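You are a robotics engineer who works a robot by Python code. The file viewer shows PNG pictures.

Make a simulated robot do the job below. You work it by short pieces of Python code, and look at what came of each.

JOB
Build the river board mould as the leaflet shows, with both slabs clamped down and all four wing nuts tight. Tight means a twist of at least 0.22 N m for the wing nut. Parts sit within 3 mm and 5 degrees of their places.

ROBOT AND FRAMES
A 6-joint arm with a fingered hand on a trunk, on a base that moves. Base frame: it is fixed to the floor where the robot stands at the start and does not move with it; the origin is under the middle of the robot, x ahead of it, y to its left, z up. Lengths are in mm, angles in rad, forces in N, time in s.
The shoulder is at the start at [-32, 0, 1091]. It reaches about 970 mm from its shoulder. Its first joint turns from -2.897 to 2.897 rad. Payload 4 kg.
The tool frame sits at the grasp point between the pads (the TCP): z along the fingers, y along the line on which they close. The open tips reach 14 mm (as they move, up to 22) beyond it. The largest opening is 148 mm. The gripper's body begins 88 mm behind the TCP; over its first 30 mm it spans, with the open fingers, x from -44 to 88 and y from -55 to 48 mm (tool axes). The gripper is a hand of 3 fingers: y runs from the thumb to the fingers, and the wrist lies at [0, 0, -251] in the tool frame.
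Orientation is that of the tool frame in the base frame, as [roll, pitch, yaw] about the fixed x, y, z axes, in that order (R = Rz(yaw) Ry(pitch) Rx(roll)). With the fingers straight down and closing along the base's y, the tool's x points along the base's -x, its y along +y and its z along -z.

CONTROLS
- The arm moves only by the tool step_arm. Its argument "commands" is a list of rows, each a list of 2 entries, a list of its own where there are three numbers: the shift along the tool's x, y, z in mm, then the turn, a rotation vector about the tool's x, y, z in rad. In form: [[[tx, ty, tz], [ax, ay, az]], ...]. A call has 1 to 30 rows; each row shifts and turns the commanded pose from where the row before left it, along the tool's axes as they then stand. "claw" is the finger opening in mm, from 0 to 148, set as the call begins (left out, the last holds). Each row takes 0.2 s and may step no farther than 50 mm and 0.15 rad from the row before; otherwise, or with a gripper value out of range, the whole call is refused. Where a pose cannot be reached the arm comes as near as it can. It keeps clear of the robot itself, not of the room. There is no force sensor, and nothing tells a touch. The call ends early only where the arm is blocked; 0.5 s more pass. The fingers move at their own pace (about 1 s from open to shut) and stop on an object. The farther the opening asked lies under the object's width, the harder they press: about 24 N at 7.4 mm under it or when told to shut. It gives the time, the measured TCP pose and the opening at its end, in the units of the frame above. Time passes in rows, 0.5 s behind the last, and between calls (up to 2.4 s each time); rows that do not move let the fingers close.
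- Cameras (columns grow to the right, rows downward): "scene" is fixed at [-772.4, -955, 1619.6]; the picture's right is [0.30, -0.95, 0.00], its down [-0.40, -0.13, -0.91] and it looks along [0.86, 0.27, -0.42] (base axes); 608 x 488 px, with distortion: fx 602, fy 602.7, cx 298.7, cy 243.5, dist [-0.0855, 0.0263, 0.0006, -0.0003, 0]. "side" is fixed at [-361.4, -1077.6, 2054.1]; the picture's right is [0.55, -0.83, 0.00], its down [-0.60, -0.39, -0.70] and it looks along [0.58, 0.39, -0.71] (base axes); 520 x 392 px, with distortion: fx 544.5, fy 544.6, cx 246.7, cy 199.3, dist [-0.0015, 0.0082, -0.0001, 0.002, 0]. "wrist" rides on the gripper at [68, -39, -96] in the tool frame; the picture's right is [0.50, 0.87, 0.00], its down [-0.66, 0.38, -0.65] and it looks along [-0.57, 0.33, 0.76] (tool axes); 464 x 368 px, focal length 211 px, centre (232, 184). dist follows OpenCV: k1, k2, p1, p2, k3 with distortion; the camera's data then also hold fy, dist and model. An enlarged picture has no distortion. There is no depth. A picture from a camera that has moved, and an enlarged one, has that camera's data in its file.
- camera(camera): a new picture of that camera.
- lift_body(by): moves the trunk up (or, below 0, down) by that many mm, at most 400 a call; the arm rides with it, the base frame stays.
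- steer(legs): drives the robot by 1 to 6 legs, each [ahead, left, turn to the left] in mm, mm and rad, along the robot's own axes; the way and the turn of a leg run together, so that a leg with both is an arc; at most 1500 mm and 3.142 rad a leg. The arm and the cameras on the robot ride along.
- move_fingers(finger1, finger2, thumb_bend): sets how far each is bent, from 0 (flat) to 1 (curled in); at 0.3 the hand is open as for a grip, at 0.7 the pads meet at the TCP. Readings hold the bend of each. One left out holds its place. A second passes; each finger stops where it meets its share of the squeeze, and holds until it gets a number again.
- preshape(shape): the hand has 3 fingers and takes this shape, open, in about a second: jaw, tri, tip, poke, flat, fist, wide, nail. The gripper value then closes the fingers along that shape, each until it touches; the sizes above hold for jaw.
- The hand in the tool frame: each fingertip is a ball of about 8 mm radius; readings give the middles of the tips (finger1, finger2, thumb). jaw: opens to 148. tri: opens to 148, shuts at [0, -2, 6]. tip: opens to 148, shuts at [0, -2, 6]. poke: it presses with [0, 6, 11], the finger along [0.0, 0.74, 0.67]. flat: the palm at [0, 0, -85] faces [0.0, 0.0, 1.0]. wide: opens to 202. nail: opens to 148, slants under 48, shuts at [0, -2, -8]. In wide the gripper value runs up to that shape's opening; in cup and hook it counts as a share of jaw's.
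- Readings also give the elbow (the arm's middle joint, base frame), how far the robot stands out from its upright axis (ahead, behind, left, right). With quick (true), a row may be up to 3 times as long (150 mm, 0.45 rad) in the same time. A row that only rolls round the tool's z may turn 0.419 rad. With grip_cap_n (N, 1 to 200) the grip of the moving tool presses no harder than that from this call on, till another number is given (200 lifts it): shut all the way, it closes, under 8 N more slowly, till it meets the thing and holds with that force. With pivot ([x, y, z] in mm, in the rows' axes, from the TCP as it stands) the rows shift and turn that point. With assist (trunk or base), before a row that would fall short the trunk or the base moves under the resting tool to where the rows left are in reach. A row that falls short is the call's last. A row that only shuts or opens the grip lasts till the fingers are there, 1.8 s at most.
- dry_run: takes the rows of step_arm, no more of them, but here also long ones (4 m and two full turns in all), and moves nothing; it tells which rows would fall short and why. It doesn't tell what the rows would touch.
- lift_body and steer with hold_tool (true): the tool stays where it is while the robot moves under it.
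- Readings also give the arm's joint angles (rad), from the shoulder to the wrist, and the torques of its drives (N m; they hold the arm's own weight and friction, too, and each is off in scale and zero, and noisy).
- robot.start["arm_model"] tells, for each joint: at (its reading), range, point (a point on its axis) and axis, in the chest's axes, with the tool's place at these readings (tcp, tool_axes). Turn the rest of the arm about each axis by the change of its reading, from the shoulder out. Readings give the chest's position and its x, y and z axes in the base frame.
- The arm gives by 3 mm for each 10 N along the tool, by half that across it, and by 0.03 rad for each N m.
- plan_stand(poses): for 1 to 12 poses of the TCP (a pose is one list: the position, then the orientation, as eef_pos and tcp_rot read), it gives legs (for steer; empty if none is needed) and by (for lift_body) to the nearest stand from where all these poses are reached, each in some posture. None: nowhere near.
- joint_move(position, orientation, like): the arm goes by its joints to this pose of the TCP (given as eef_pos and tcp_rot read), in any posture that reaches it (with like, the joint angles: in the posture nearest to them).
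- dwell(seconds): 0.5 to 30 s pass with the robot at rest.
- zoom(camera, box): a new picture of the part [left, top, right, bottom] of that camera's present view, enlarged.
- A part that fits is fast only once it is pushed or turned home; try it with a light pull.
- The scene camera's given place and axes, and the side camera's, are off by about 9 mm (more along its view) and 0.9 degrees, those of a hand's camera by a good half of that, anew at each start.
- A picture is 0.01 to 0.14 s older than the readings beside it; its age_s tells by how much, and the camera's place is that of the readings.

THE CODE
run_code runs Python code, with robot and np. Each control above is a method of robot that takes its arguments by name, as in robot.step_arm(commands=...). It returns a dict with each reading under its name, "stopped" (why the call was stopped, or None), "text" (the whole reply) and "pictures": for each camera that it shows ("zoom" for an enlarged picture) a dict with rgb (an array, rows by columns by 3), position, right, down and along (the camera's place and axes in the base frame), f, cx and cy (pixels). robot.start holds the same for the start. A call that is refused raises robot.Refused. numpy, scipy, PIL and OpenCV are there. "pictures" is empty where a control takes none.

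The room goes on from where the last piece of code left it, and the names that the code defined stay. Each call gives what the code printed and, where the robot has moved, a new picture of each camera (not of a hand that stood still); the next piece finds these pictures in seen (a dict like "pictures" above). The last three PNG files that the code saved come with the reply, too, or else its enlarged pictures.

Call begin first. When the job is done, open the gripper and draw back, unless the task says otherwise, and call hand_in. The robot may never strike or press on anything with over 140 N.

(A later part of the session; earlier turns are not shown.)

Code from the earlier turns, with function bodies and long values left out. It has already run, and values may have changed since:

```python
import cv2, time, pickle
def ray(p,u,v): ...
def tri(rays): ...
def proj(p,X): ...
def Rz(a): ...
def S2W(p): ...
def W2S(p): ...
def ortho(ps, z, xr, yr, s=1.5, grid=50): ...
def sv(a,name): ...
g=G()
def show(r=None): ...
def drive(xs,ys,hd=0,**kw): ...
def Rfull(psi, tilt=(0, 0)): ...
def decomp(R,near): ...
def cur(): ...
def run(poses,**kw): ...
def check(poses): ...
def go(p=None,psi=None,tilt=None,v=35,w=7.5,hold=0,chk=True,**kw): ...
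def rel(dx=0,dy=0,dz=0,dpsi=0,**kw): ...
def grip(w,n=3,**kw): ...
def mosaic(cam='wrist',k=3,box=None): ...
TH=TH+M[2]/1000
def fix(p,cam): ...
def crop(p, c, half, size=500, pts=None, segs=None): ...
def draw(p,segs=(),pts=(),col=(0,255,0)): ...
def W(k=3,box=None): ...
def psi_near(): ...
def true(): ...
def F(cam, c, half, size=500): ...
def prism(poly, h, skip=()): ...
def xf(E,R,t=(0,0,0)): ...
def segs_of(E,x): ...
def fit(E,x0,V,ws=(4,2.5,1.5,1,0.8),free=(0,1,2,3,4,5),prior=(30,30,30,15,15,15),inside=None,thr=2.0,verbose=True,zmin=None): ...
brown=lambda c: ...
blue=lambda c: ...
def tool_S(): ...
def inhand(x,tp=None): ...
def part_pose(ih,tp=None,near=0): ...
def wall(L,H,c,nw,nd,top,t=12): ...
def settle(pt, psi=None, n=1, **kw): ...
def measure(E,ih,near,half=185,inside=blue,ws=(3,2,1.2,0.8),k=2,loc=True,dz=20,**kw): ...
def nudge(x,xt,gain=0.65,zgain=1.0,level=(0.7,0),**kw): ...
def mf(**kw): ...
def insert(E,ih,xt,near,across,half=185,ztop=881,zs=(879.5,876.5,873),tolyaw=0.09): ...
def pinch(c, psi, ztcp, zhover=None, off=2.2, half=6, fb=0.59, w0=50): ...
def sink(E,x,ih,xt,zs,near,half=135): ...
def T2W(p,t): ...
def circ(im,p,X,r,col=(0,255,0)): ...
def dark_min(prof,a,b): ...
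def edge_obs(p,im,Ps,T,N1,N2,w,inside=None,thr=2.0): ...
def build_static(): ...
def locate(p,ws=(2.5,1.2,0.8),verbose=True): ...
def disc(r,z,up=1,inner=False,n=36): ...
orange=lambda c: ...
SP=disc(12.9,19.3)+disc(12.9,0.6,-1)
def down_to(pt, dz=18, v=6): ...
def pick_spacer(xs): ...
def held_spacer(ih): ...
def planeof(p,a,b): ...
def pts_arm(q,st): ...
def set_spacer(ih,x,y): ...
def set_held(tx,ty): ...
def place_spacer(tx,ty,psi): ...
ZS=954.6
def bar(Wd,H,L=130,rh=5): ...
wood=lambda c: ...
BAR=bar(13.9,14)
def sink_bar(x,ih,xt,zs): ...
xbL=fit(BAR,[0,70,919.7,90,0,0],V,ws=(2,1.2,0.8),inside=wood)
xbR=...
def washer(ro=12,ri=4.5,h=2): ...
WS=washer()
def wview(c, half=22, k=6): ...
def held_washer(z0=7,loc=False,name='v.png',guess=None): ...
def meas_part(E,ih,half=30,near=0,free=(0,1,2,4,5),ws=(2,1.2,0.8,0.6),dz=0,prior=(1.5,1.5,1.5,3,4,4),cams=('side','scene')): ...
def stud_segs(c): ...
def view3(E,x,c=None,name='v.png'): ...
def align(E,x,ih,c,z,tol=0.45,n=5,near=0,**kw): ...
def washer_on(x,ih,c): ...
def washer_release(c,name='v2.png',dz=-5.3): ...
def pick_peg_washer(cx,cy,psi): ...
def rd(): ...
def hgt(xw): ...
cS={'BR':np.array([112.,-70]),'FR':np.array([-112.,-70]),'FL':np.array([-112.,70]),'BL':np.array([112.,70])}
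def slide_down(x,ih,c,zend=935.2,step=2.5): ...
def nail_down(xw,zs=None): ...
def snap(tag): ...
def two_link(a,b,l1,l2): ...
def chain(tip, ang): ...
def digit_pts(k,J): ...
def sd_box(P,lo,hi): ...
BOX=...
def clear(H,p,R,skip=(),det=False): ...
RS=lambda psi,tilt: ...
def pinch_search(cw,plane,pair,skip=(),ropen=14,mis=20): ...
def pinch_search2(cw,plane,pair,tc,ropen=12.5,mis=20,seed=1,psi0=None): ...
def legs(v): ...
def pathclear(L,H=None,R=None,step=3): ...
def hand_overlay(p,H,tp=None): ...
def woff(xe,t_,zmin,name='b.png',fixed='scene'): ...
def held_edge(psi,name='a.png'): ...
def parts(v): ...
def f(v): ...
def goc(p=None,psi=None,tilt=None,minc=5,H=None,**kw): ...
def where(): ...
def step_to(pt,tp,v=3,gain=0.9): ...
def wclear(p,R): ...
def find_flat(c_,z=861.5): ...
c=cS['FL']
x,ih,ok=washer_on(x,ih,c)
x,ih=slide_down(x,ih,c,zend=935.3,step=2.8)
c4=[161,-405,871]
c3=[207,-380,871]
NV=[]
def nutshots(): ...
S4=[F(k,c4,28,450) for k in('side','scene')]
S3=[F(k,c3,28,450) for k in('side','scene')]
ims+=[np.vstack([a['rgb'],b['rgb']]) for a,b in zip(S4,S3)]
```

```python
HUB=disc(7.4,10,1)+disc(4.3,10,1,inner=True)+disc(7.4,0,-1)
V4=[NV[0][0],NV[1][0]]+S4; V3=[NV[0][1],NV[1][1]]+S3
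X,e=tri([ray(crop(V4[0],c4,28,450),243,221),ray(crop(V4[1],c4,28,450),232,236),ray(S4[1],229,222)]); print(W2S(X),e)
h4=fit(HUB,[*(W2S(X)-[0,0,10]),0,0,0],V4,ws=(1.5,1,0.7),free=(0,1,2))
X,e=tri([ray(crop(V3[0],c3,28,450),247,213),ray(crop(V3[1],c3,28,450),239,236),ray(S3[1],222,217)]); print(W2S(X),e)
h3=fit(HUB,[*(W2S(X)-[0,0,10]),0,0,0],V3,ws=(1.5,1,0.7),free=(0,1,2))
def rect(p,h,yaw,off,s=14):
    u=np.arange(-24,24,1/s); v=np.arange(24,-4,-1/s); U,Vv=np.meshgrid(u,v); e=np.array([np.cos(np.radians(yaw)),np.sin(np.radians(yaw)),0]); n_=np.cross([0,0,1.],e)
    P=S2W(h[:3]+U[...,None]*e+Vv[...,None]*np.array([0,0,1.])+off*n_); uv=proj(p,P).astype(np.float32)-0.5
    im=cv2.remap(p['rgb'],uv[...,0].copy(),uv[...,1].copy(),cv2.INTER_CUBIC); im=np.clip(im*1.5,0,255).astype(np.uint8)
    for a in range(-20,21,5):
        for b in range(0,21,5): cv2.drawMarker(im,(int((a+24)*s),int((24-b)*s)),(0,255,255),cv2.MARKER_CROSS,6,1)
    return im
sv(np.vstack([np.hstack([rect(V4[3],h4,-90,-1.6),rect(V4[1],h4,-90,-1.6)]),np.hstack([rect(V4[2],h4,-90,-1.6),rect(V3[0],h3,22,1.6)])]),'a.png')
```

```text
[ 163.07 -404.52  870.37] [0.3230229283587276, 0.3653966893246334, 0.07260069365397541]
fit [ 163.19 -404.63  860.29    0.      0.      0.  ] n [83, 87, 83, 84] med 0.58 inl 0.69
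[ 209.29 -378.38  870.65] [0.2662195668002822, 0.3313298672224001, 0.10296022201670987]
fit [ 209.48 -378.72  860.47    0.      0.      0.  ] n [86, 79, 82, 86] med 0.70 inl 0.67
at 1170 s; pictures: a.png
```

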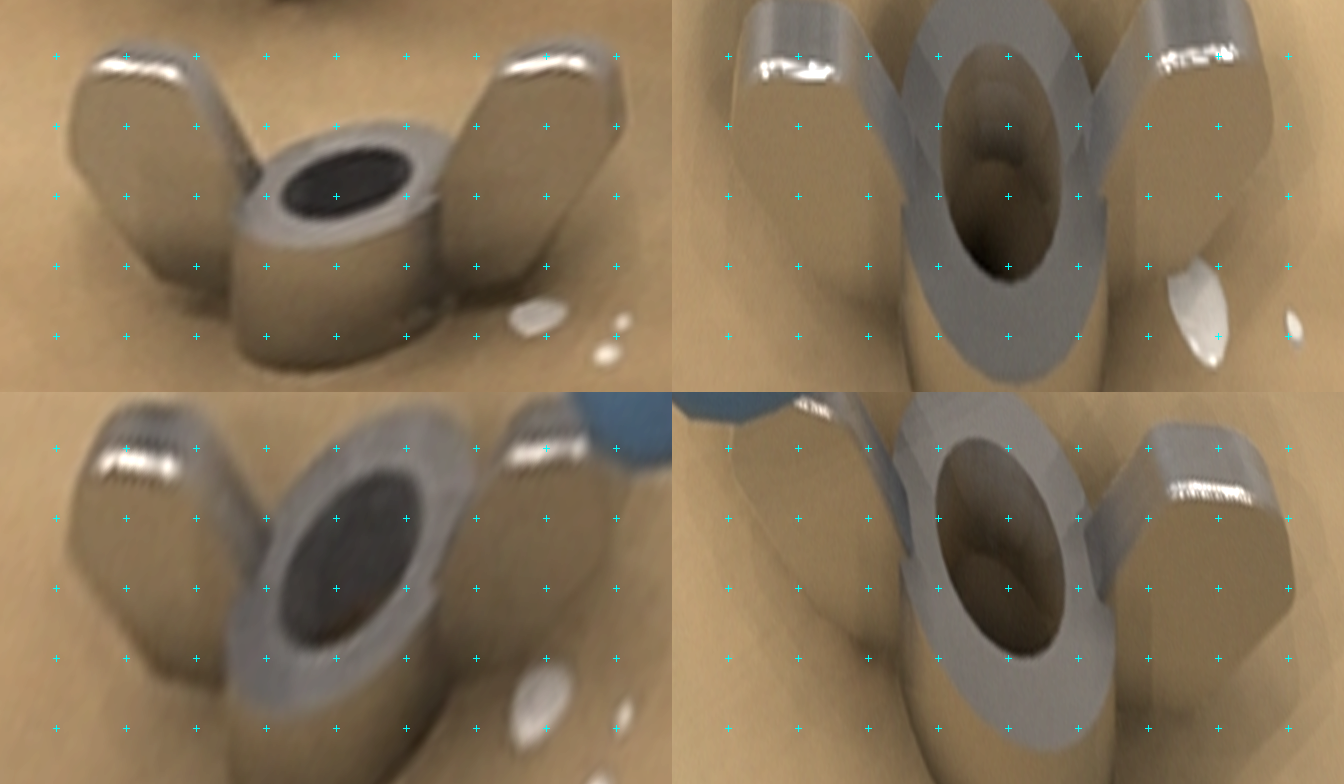

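```python
WP=[(7.3,1.8),(12.5,3.0),(19.3,12.3),(17.9,17.7),(11.5,18.1),(7.3,9.0)]
Wg=prism(WP,3.0,skip=(5,)); Wg=xf(Wg,np.array([[1,0,0],[0,0,-1.],[0,1,0]]),(0,1.5,0))
NUT=disc(7.45,9,1)+disc(4.3,9,1,inner=True)+disc(7.45,0,-1)+Wg+xf(Wg,Rz(np.pi))
x4=fit(NUT,[163.2,-404.6,861.5,-90,0,0],V4,ws=(1.5,1,0.7),free=(0,1,2,3))
x3=fit(NUT,[209.4,-378.6,861.5,26,0,0],V3,ws=(2,1.5,1,0.7),free=(0,1,2,3))
sv(np.vstack([np.hstack([draw(crop(p,c_,28,450),segs_of(NUT,x_)) for p in V_]) for V_,c_,x_ in((V4,c4,x4),(V3,c3,x3))]),'a.png')
w=W(2); sv(ortho([w],869,(60,290),(-520,-300),s=3.5,grid=20),'b.png')
sv(np.hstack([F(k,[105,-420,865],35,450)['rgb'] for k in('side','scene')]),'c.png')
```

```text
fit [ 163.23 -404.68  861.2   -88.63    0.      0.  ] n [128, 156, 134, 147] med 0.47 inl 0.75
fit [ 209.35 -378.73  861.39   28.94    0.      0.  ] n [154, 146, 121, 152] med 0.69 inl 0.68
at 1170 s; pictures: a.png, b.png, c.png
```

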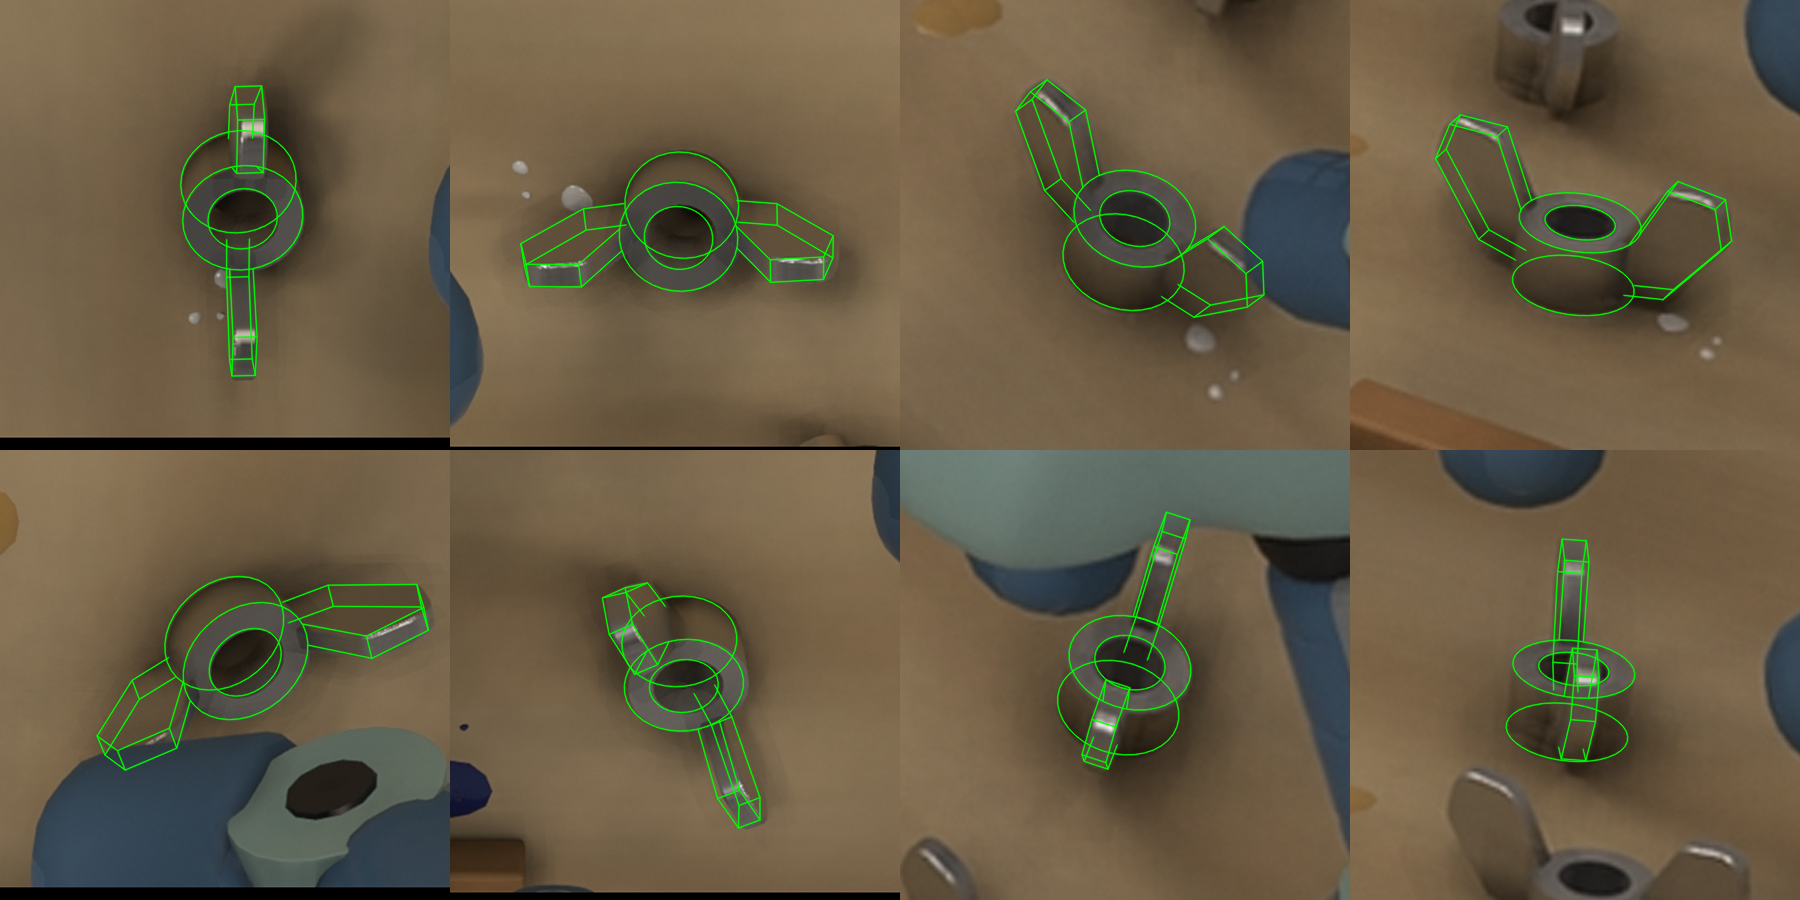

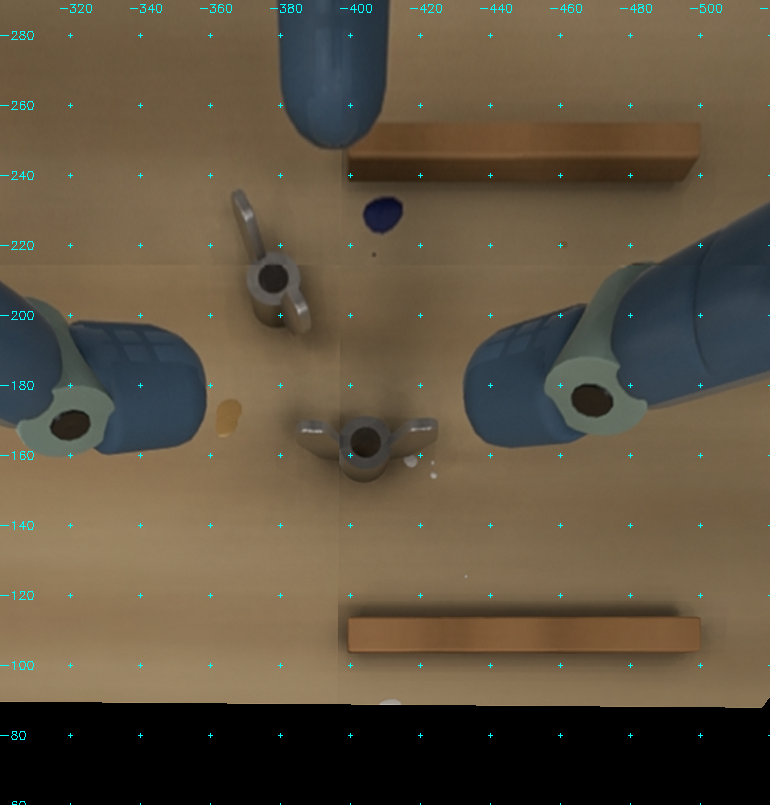

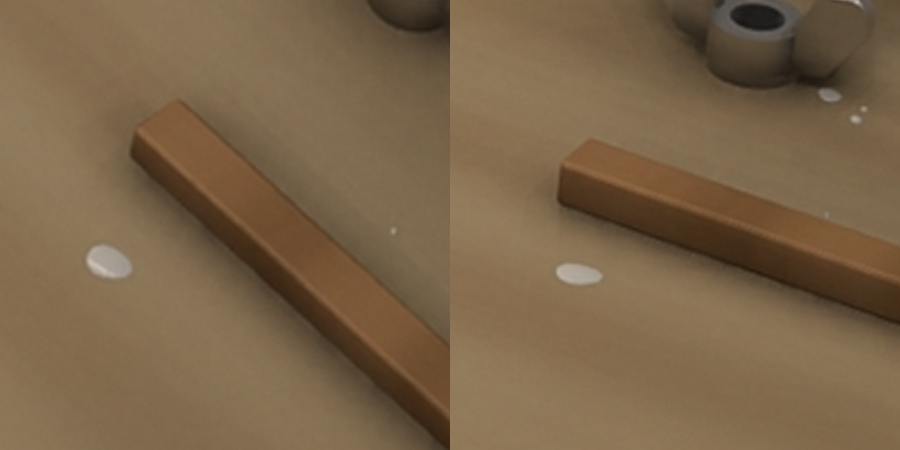

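```python
BOX['rail1']=([104,-500,860],[114,-400,869.5]); BOX['rail2']=([245,-500,860],[255,-400,869.5])
go([163.2,-404.7,915],1.4,claw=44,hold=4); down_to([163.2,-404.7,888],dz=10,v=4); show()
def nail_model(r,af=76,at=52): return np.vstack([digit_pts(k,chain((r,-8),a)) for k,a in(('f1',af),('f2',af),('th',at))])
Hn=nail_model(30)
sv(np.hstack([hand_overlay(F(k,[163,-404,900],70,700),Hn) for k in('side','scene')]),'a.png')
print(clear(Hn,np.array([163.2,-404.7,861.5]),RS(1.4,(0,0)),(),True))
def nutoff(xn,name='b.png',fixed=('scene',)):
    w=wview(xn[:3]+[0,0,9],26); x=fit(NUT,xn,[w],ws=(2,1.2,0.8),free=(0,1,2,3),prior=(2,2,1,4,4,4)); o=x[:3]-W2S(w['tp']); print('nut from tcp',o,'yaw-psi %.1f'%(x[3]-decomp(w['tR'],psi_near())[0]))
    sv(np.hstack([draw(crop(w,xn[:3]+[0,0,9],32,500),segs_of(NUT,x))]+[F(k,xn[:3]+[0,0,9],40)['rgb'] for k in fixed]),name); return o
o=nutoff(x4)
```

```text
down [ 164.76 -405.6   889.  ] err [ 1.56 -0.9   1.  ]
t 1174.1 S [ 163.11 -406.41  888.6 ] psi 1.5 tilt [-0.26 -0.24] dcmd [-0.06 -0.93  0.4 ] w 42.6 stop None
   q [0.079, 0.855, 0.0, 0.995, 0.009, 1.134, -0.105] tau [0.45, -26.18, -0.35, -6.21, 0.03, -0.29, -0.16] tips [[26.0, 14.8, -8.9], [-26.2, 14.6, -8.4], [0.0, -30.4, -8.8]]
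{'board': np.float64(-0.3), 'rail1': np.float64(3.5)}
fit [ 162.58 -404.4   863.58  -88.81    0.      0.  ] n [154] med 0.21 inl 0.87
nut from tcp [ -2.19   1.2  -25.41] yaw-psi -90.2
at 1174 s; pictures: scene, wrist, side, a.png, b.png
```

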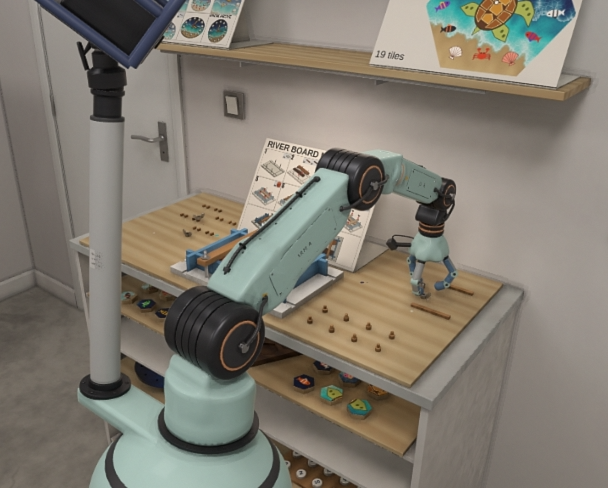

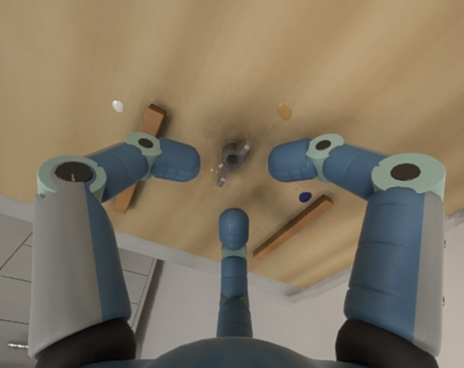

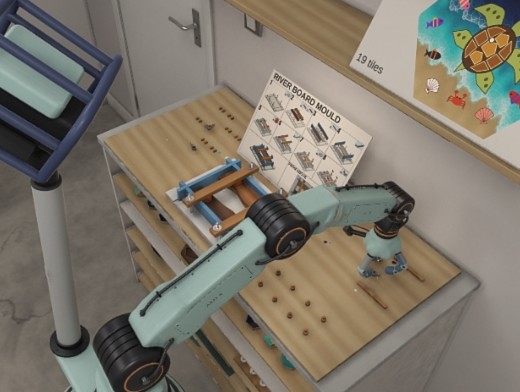

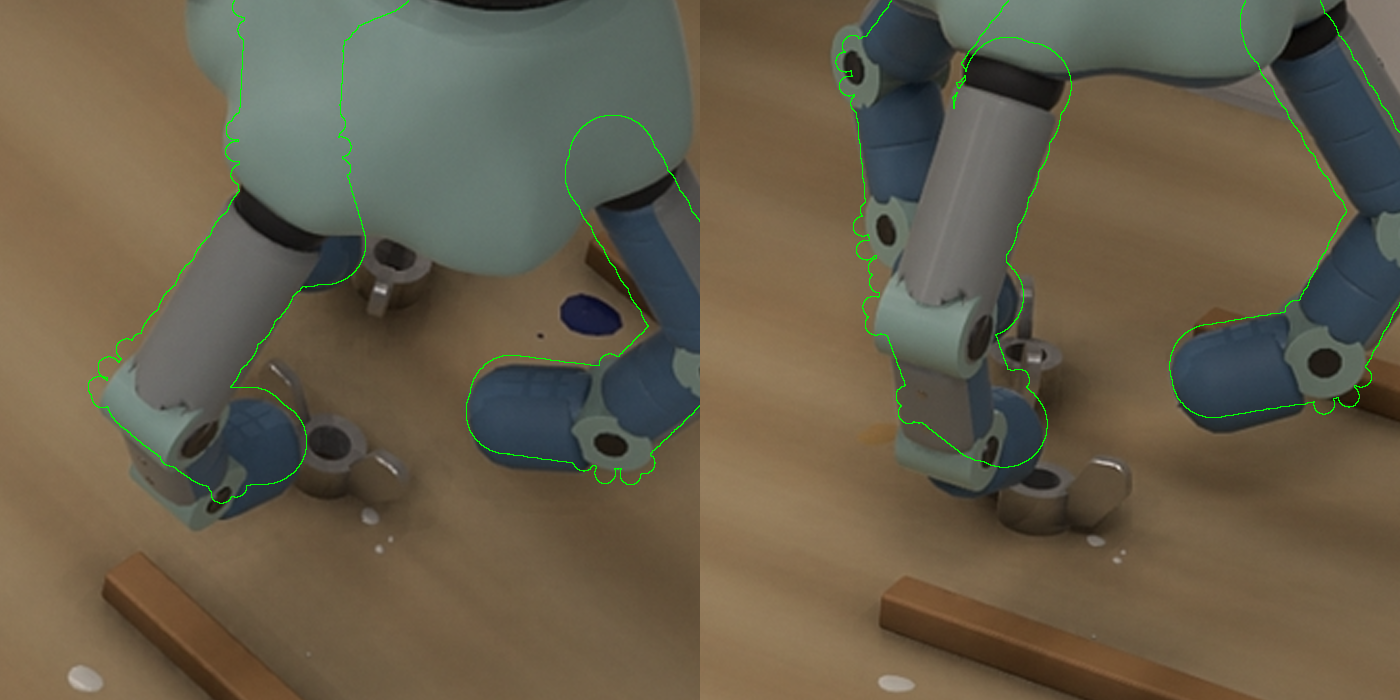

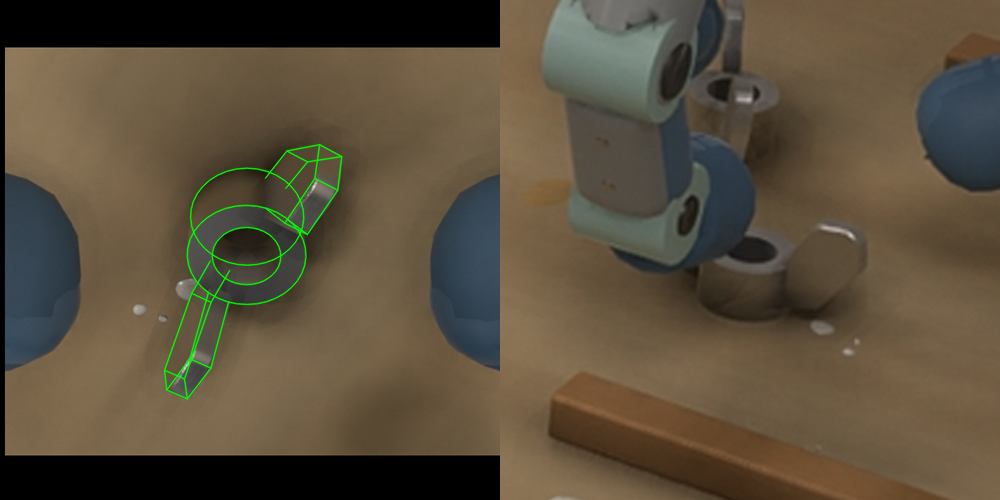

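```python
go([None,None,940],v=15); go([130,-440,960])
drive(-470,-268,0); 
go([163.2,-404.7,950],-178.6); show()
go([163.2,-404.7,905],v=15); down_to([163.2,-404.7,888],dz=10,v=4)
def nail_model(r,af=76,at=76): return np.vstack([digit_pts(k,chain((r,-8),a)) for k,a in(('f1',af),('f2',af),('th',at))])
Hn=nail_model(30)
print(clear(Hn,np.array([163.2,-404.7,861.5]),RS(-178.6,(0,0)),(),True))
sv(np.hstack([hand_overlay(F(k,[163,-404,900],70,700),Hn) for k in('side','scene')]),'a.png')
o=nutoff(x4)
```

```text
base [-473.6  -268.95   -0.05] None [646.0, 298.0, 363.0, 260.0]
t 1183.0 S [ 164.27 -405.79  949.3 ] psi -178.7 tilt [0.15 0.12] dcmd [ 1.07 -1.09 -0.7 ] w 42.6 stop None
   q [0.204, 0.852, 0.0, 0.826, 0.033, 1.304, 2.906] tau [1.08, -26.27, -0.29, -6.14, 0.06, -0.46, -0.14] tips [[26.0, 14.8, -8.9], [-26.2, 14.6, -8.4], [0.0, -30.4, -8.8]]
down [ 163.37 -405.43  887.66] err [ 0.17 -0.73 -0.34]
{'board': np.float64(-0.3), 'rail1': np.float64(12.7)}
fit [ 163.17 -404.95  862.99  -88.85    0.      0.  ] n [153] med 0.18 inl 0.86
nut from tcp [ -0.2    0.48 -24.67] yaw-psi 89.6
at 1185 s; pictures: scene, wrist, side, a.png, b.png
```

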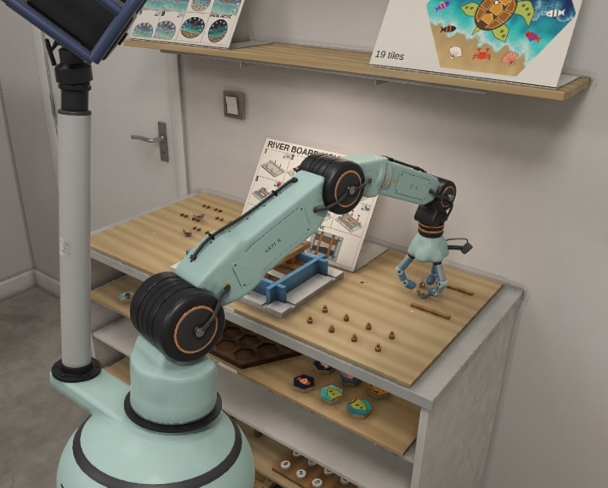

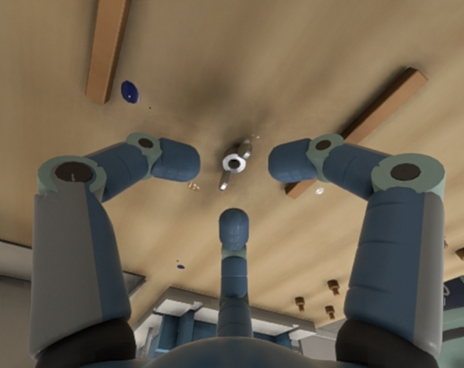

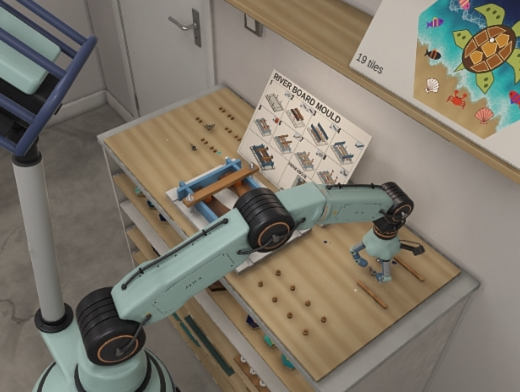

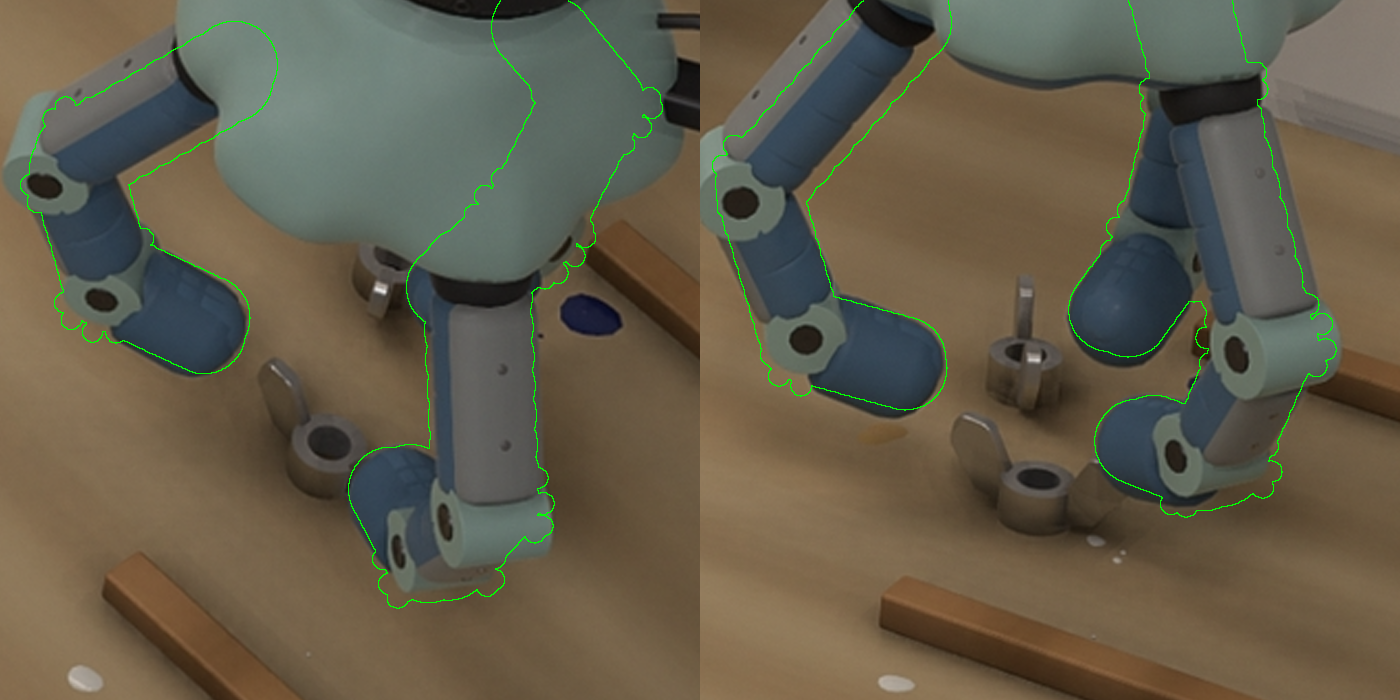

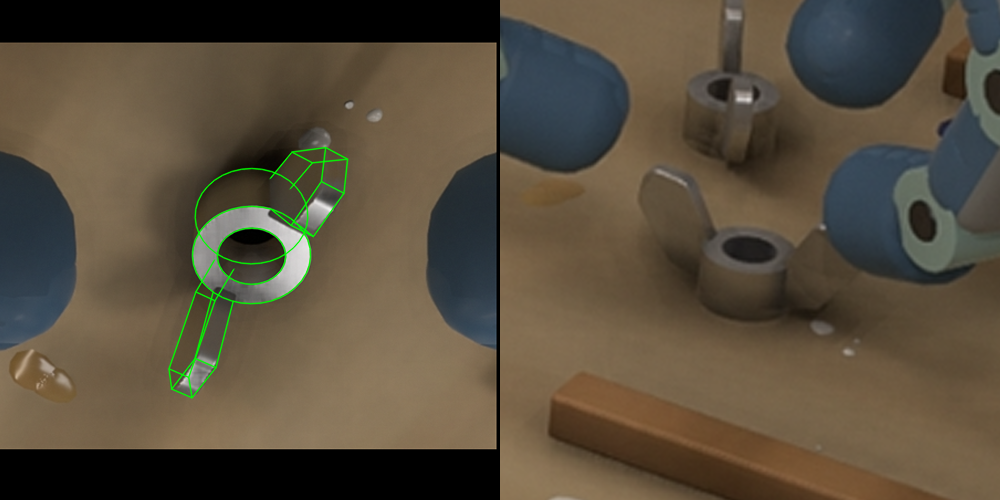

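```python
NUT=[(a*1.013,b*1.013,c_,d_) for a,b,c_,d_ in NUT]
x4[2]=861.5
rel(dz=-12,v=4,hold=1); o=nutoff(x4)
rel(0.65*o[0],0.65*o[1],o[2]+3,v=3,hold=1); o=nutoff(x4); rd(); print(true())
rel(0.65*o[0],0.65*o[1],o[2]+0.3,v=1.5,hold=1); o=nutoff(x4,fixed=('side','scene')); rd(); print(true())
```

```text
fit [ 163.23 -404.01  861.    -88.78    0.      0.  ] n [150] med 0.16 inl 0.85
nut from tcp [ -1.13   1.54 -14.29] yaw-psi 89.6
fit [ 162.54 -404.38  861.61  -88.76    0.      0.  ] n [152] med 0.19 inl 0.86
nut from tcp [ 0.29  0.63 -3.31] yaw-psi 89.6
z cmd 864.5 meas 864.6 tau [-27.02, -5.85, -0.43] tips [[26.0, 14.8, -8.9], [-26.2, 14.6, -8.4], [0.0, -30.4, -8.8]] w 42.6
(array([ 162.25, -405.01,  864.93]), np.float64(-178.40730223260618), array([ 0.22, -0.02]))
fit [ 163.25 -403.88  862.18  -88.77    0.      0.  ] n [151] med 0.18 inl 0.83
nut from tcp [ 0.24  0.83 -0.54] yaw-psi 89.6
z cmd 861.4 meas 862.4 tau [-26.5, -5.96, -0.4] tips [[26.0, 14.8, -8.9], [-26.2, 14.6, -8.4], [0.0, -30.4, -8.8]] w 42.6
(array([ 163.01, -404.71,  862.72]), np.float64(-178.41232452484132), array([ 0.2 , -0.03]))
at 1189 s; pictures: scene, wrist, side, b.png
```

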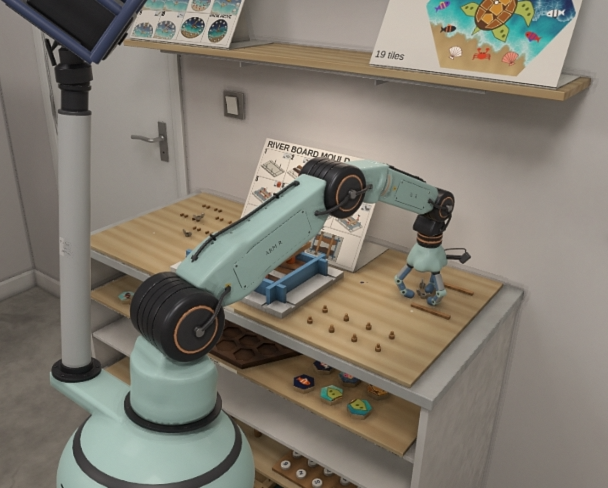

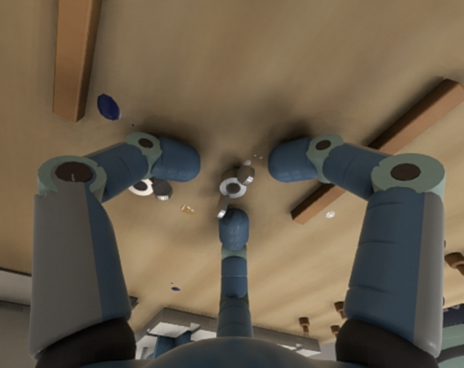

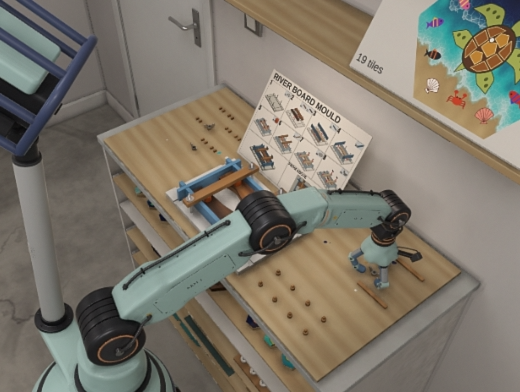

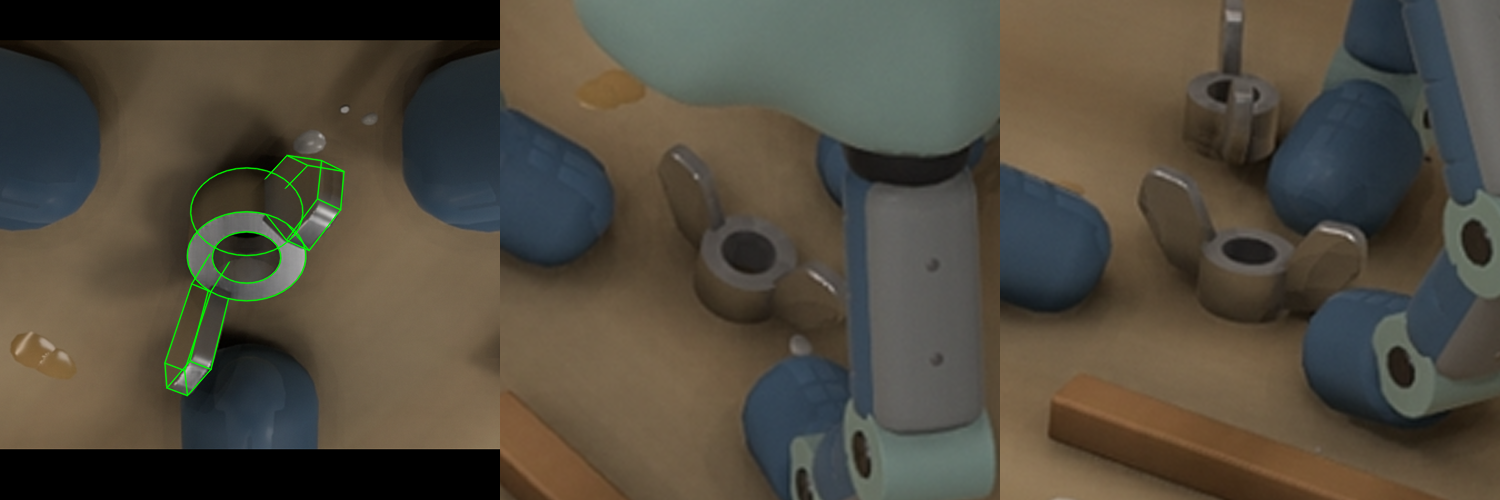

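```python
rel(0,0.4,-0.9,hold=1); rd()
grip(0,8,grip_cap_n=6); rd(); o=nutoff(x4,fixed=('side','scene'))
```

```text
z cmd 860.5 meas 862.0 tau [-24.03, -5.33, -0.22] tips [[26.0, 15.5, -7.4], [-25.7, 15.2, -8.1], [0.0, -30.4, -8.8]] w 42.6
z cmd 860.5 meas 859.8 tau [-25.78, -5.53, -0.25] tips [[11.3, 7.6, -9.1], [-9.7, 6.2, -9.4], [-0.4, -14.9, -8.3]] w 13.3
fit [ 164.61 -405.1   861.29  -89.5     0.      0.  ] n [142] med 0.24 inl 0.82
nut from tcp [1.55 0.28 0.91] yaw-psi 89.0
at 1192 s; pictures: scene, wrist, side, b.png
```

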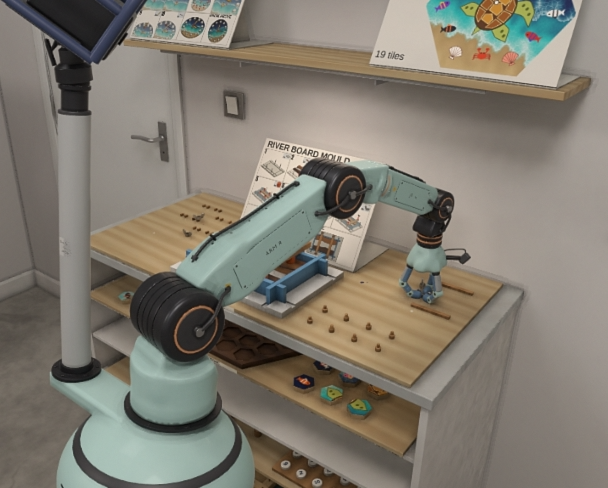

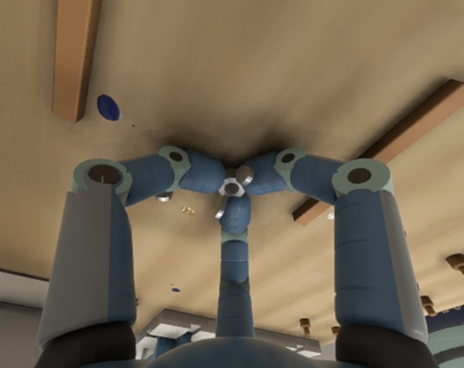

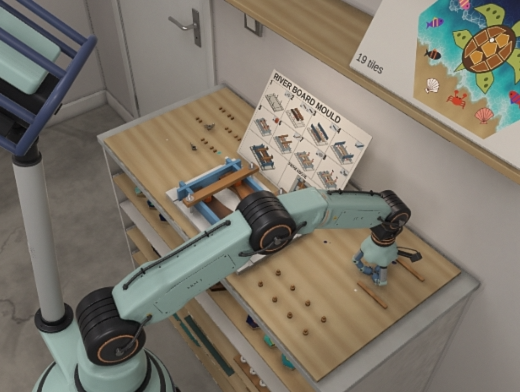

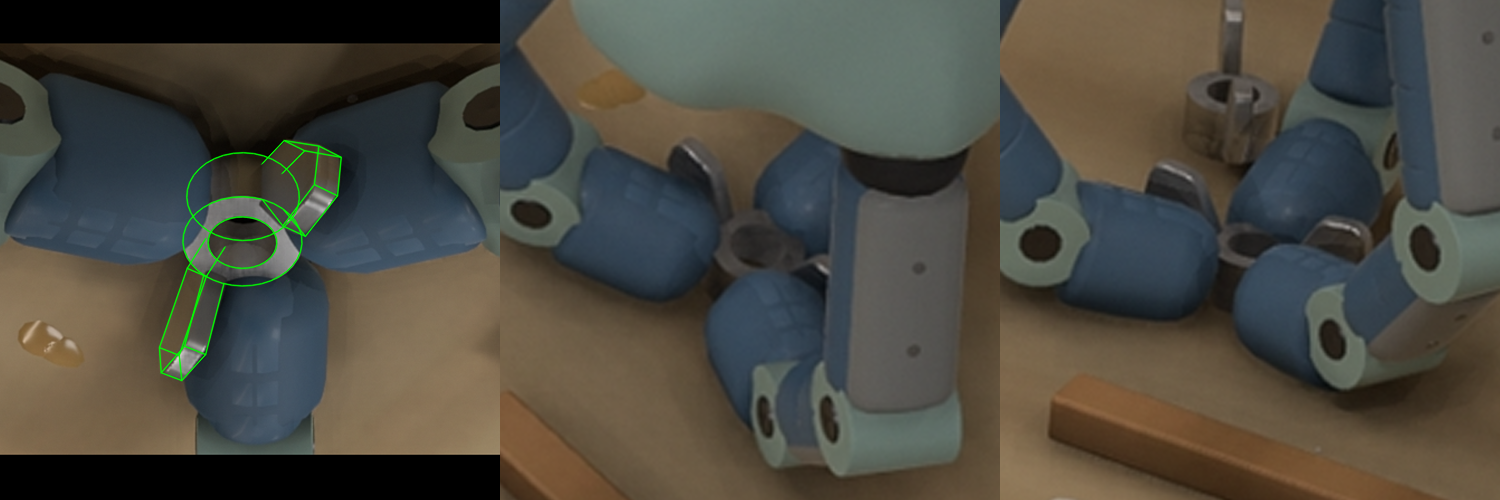

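```python
rel(dz=24,v=8,hold=2); rd()
def held_nut(ih0=None,cams=('side','scene'),name='v.png'):
    pS,R=tool_S(); w=wview(pS+[0,0,10],28); tp=(W2S(w['tp']),Rz(TH).T@w['tR']); ps_=cur()[1]
    x0=part_pose(ih0,tp,ps_+90) if ih0 else np.r_[tp[0]+tp[1]@np.array([0,-1.5,-0.9]),ps_+90,0,0]
    V=[w]+[F(k,x0[:3]+[0,0,9],28,400) for k in cams]
    x=fit(NUT,x0,V,ws=(2,1.2,0.8,0.6),prior=(1.5,1.5,1.5,4,4,4)); ih=inhand(x,tp); print('in hand',ih[0],'axis',ih[1][:,2])
    sv(np.hstack([cv2.resize(draw(p,segs_of(NUT,x)),(500,500),interpolation=cv2.INTER_CUBIC) for p in [crop(w,x0[:3]+[0,0,9],28,400)]+V[1:]]),name); return x,ih
xn,ihn=held_nut()
```

```text
z cmd 884.5 meas 884.5 tau [-26.05, -6.46, -0.32] tips [[11.3, 7.6, -9.1], [-9.7, 6.2, -9.4], [-0.4, -14.9, -8.3]] w 13.4
fit [ 163.51 -405.33  886.07  -89.02   -0.07   -0.81] n [140, 120, 124] med 0.43 inl 0.82
in hand [ 0.19 -1.56 -1.32] axis [-0.01 -0.01 -1.  ]
at 1193 s; pictures: scene, wrist, side, v.png
```

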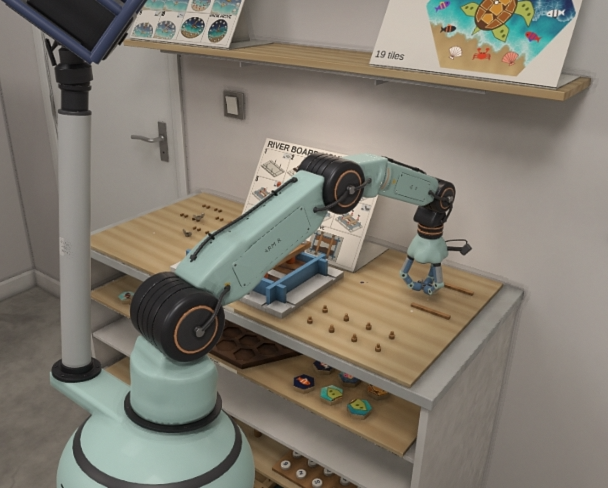

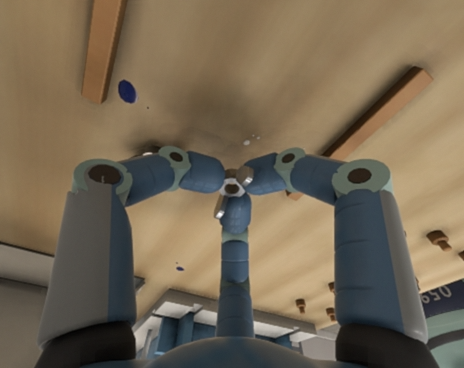

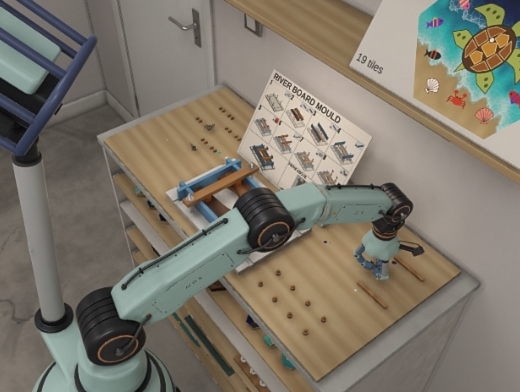

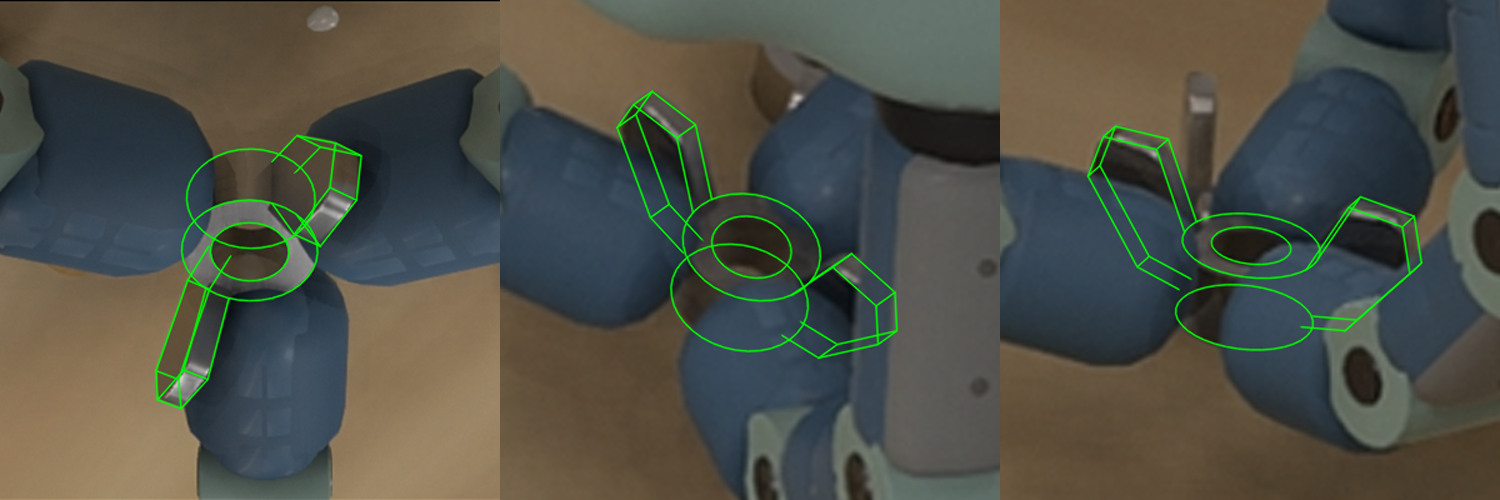

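```python
go([None,None,940],v=15); go([60,-420,1005],-90,v=20)
drive(-480,-72,0)
c=cS['FR']
def nut_poses(cxy,z0,z1,s0,s1,off,step=8):
    n=int(np.ceil(abs(s1-s0)/step)); out=[]
    for k in range(1,n+1):
        s=s0+(s1-s0)*k/n; R=Rfull(s,g.tl); p=S2W(np.r_[cxy,z0+(z1-z0)*k/n])-R@np.r_[off[:2],0]; out.append((p,R))
    return out
g.tl=np.zeros(2)
def axis_cmd(off): return W2S(g.p+g.R@np.r_[off[:2],0])
def turn(s1,dz,off,step=8,hold=1,**kw):
    a=axis_cmd(off); P=nut_poses(a[:2],a[2],a[2]+dz,cur()[1],s1,off,step); check(P); return run(P+[P[-1]]*hold,**kw)
go([c[0],c[1],1005],-11,v=22); go([c[0]+1.5,c[1],968],v=10,hold=2)
ih=ihn; off=ih[0].copy()
x,ih=meas_part(NUT,ih,near=80,free=(0,1,2,3,4,5),dz=9); print('ih',ih[0]); view3(NUT,x,c)
RO=[]
for s in(50,109,165,109,50,-11,-70,-131,-165,-70,-11):
    turn(s,0,off); tp=(lambda wl:(W2S(wl['tp']),Rz(TH).T@wl['tR']))(locate(W(2),verbose=False)); xx=part_pose(ih,tp,s+90); print(s,xx,'cmd axis',axis_cmd(off),'tau7',g.st['joint torques'][6],'q7 %.0f'%np.degrees(g.st['joint angles'][6])); RO.append((s,xx))
```

```text
base [-477.96  -73.7     0.18] None [627.0, 297.0, 363.0, 260.0]
fit [-111.76  -70.09  968.55   78.76   -1.18   -0.31] n [141, 144, 142] med 0.33 inl 0.85
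ih [ 0.16 -1.9  -1.54]
50 [-112.52  -70.69  969.39  139.5    -1.23   -0.37] cmd axis [-111.99  -69.52  968.  ] tau7 -0.09 q7 -49
109 [-111.98  -71.15  969.16  198.7    -1.09   -0.15] cmd axis [-111.99  -69.52  968.  ] tau7 -0.13 q7 -108
165 [-111.21  -70.78  969.35  254.68   -0.8    -0.42] cmd axis [-111.99  -69.52  968.  ] tau7 -0.14 q7 -164
109 [-112.84  -70.47  969.16  198.75   -1.08   -0.37] cmd axis [-111.99  -69.52  968.  ] tau7 -0.18 q7 -108
50 [-112.84  -70.4   969.42  139.62   -0.97   -0.23] cmd axis [-111.99  -69.52  968.  ] tau7 -0.17 q7 -49
-11 [-112.06  -70.37  968.86   78.57   -1.17   -0.29] cmd axis [-111.99  -69.52  968.  ] tau7 -0.18 q7 12
-70 [-111.33  -68.95  969.55   19.79   -1.11   -0.28] cmd axis [-111.99  -69.52  968.  ] tau7 -0.13 q7 70
-131 [-110.49  -70.4   969.66  -41.28   -1.16   -0.43] cmd axis [-111.99  -69.52  968.  ] tau7 -0.17 q7 132
-165 [-111.75  -70.48  969.53  -75.29   -1.17   -0.48] cmd axis [-111.99  -69.52  968.  ] tau7 -0.18 q7 166
-70 [-111.35  -69.62  969.63   19.53   -1.16   -0.37] cmd axis [-111.99  -69.52  968.  ] tau7 -0.1 q7 71
-11 [-111.81  -70.43  968.74   78.72   -1.29   -0.36] cmd axis [-111.99  -69.52  968.  ] tau7 -0.13 q7 12
at 1226 s; pictures: scene, wrist, side, v.png
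```

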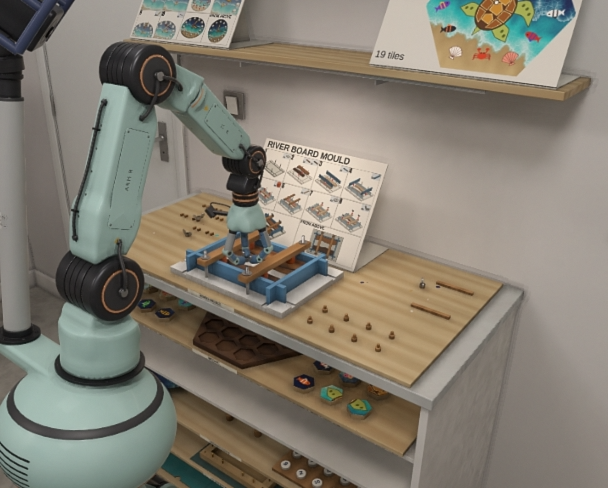

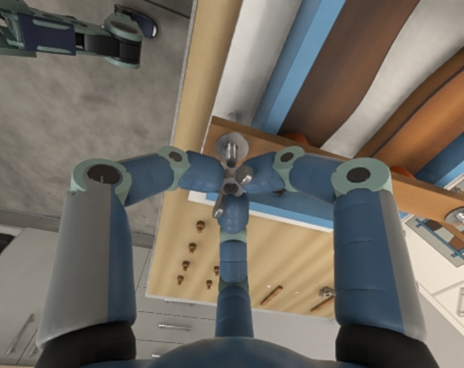

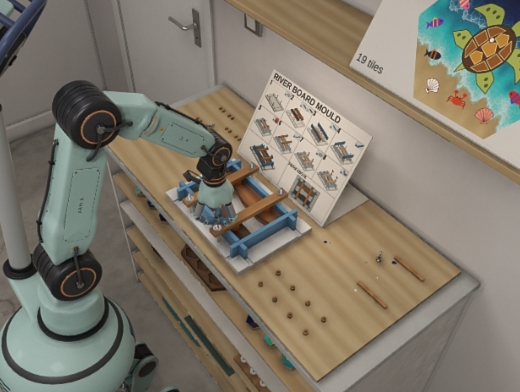

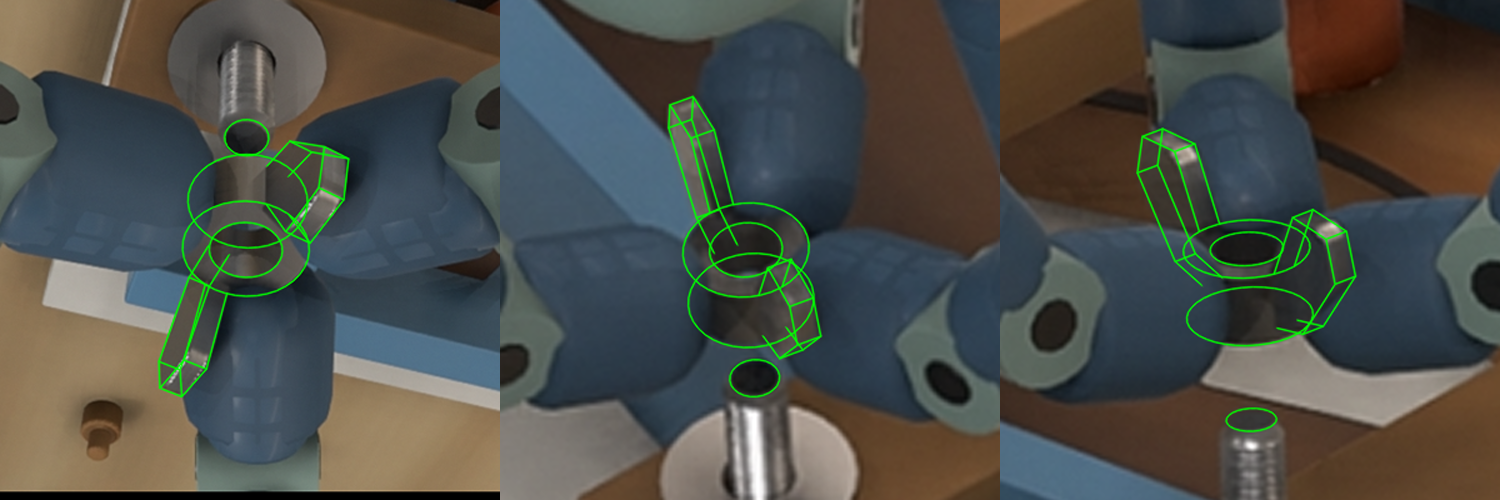

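```python
V=[fix(mosaic('side',4,(150,130,330,280)),'side'),fix(mosaic('scene',4,(160,200,360,330)),'scene'),locate(W(3))]
for nm,x0 in(('L',xbL),('R',xbR)):
    print(nm,x0); fit(BAR,x0,V,ws=(2,1.2,0.8))
segs=segs_of(BAR,xbL)+segs_of(BAR,xbR)
for sx,sy in((-56,-70),(56,-70),(-56,70),(56,70)): segs+=segs_of(disc(12,0)+disc(12,20),np.array([sx,sy,899.8,0,0,0]))
sv(np.hstack([cv2.resize(draw(p,segs),(int(600*p['rgb'].shape[1]/p['rgb'].shape[0]),600)) for p in V[:2]]),'a.png'); print(len(SP),SP[0],SP[-1])
```

```text
locate n 30 112 med 0.49 d [-0.71 -0.41 -1.24] tcp [-109.9   -71.12  967.09]
L [  0.66  70.2  919.72  90.23   0.    -0.32]
fit [  0.91  70.6  919.38  90.2    0.01   0.17] n [314, 347, 0] med 0.33 inl 0.74
R [ -1.12 -70.83 919.99  90.21   0.04   0.28]
fit [ -1.17 -70.61 919.92  90.23   0.01  -0.05] n [364, 368, 233] med 0.37 inl 0.85
72 (array([12.95,  0.  , 19.3 ]), array([12.75,  2.25, 19.3 ]), array([1.  , 0.09, 0.  ]), array([0., 0., 1.])) (array([12.75, -2.25,  0.6 ]), array([12.95, -0.  ,  0.6 ]), array([ 1.  , -0.09,  0.  ]), array([ 0.,  0., -1.]))
at 1226 s; pictures: a.png
```

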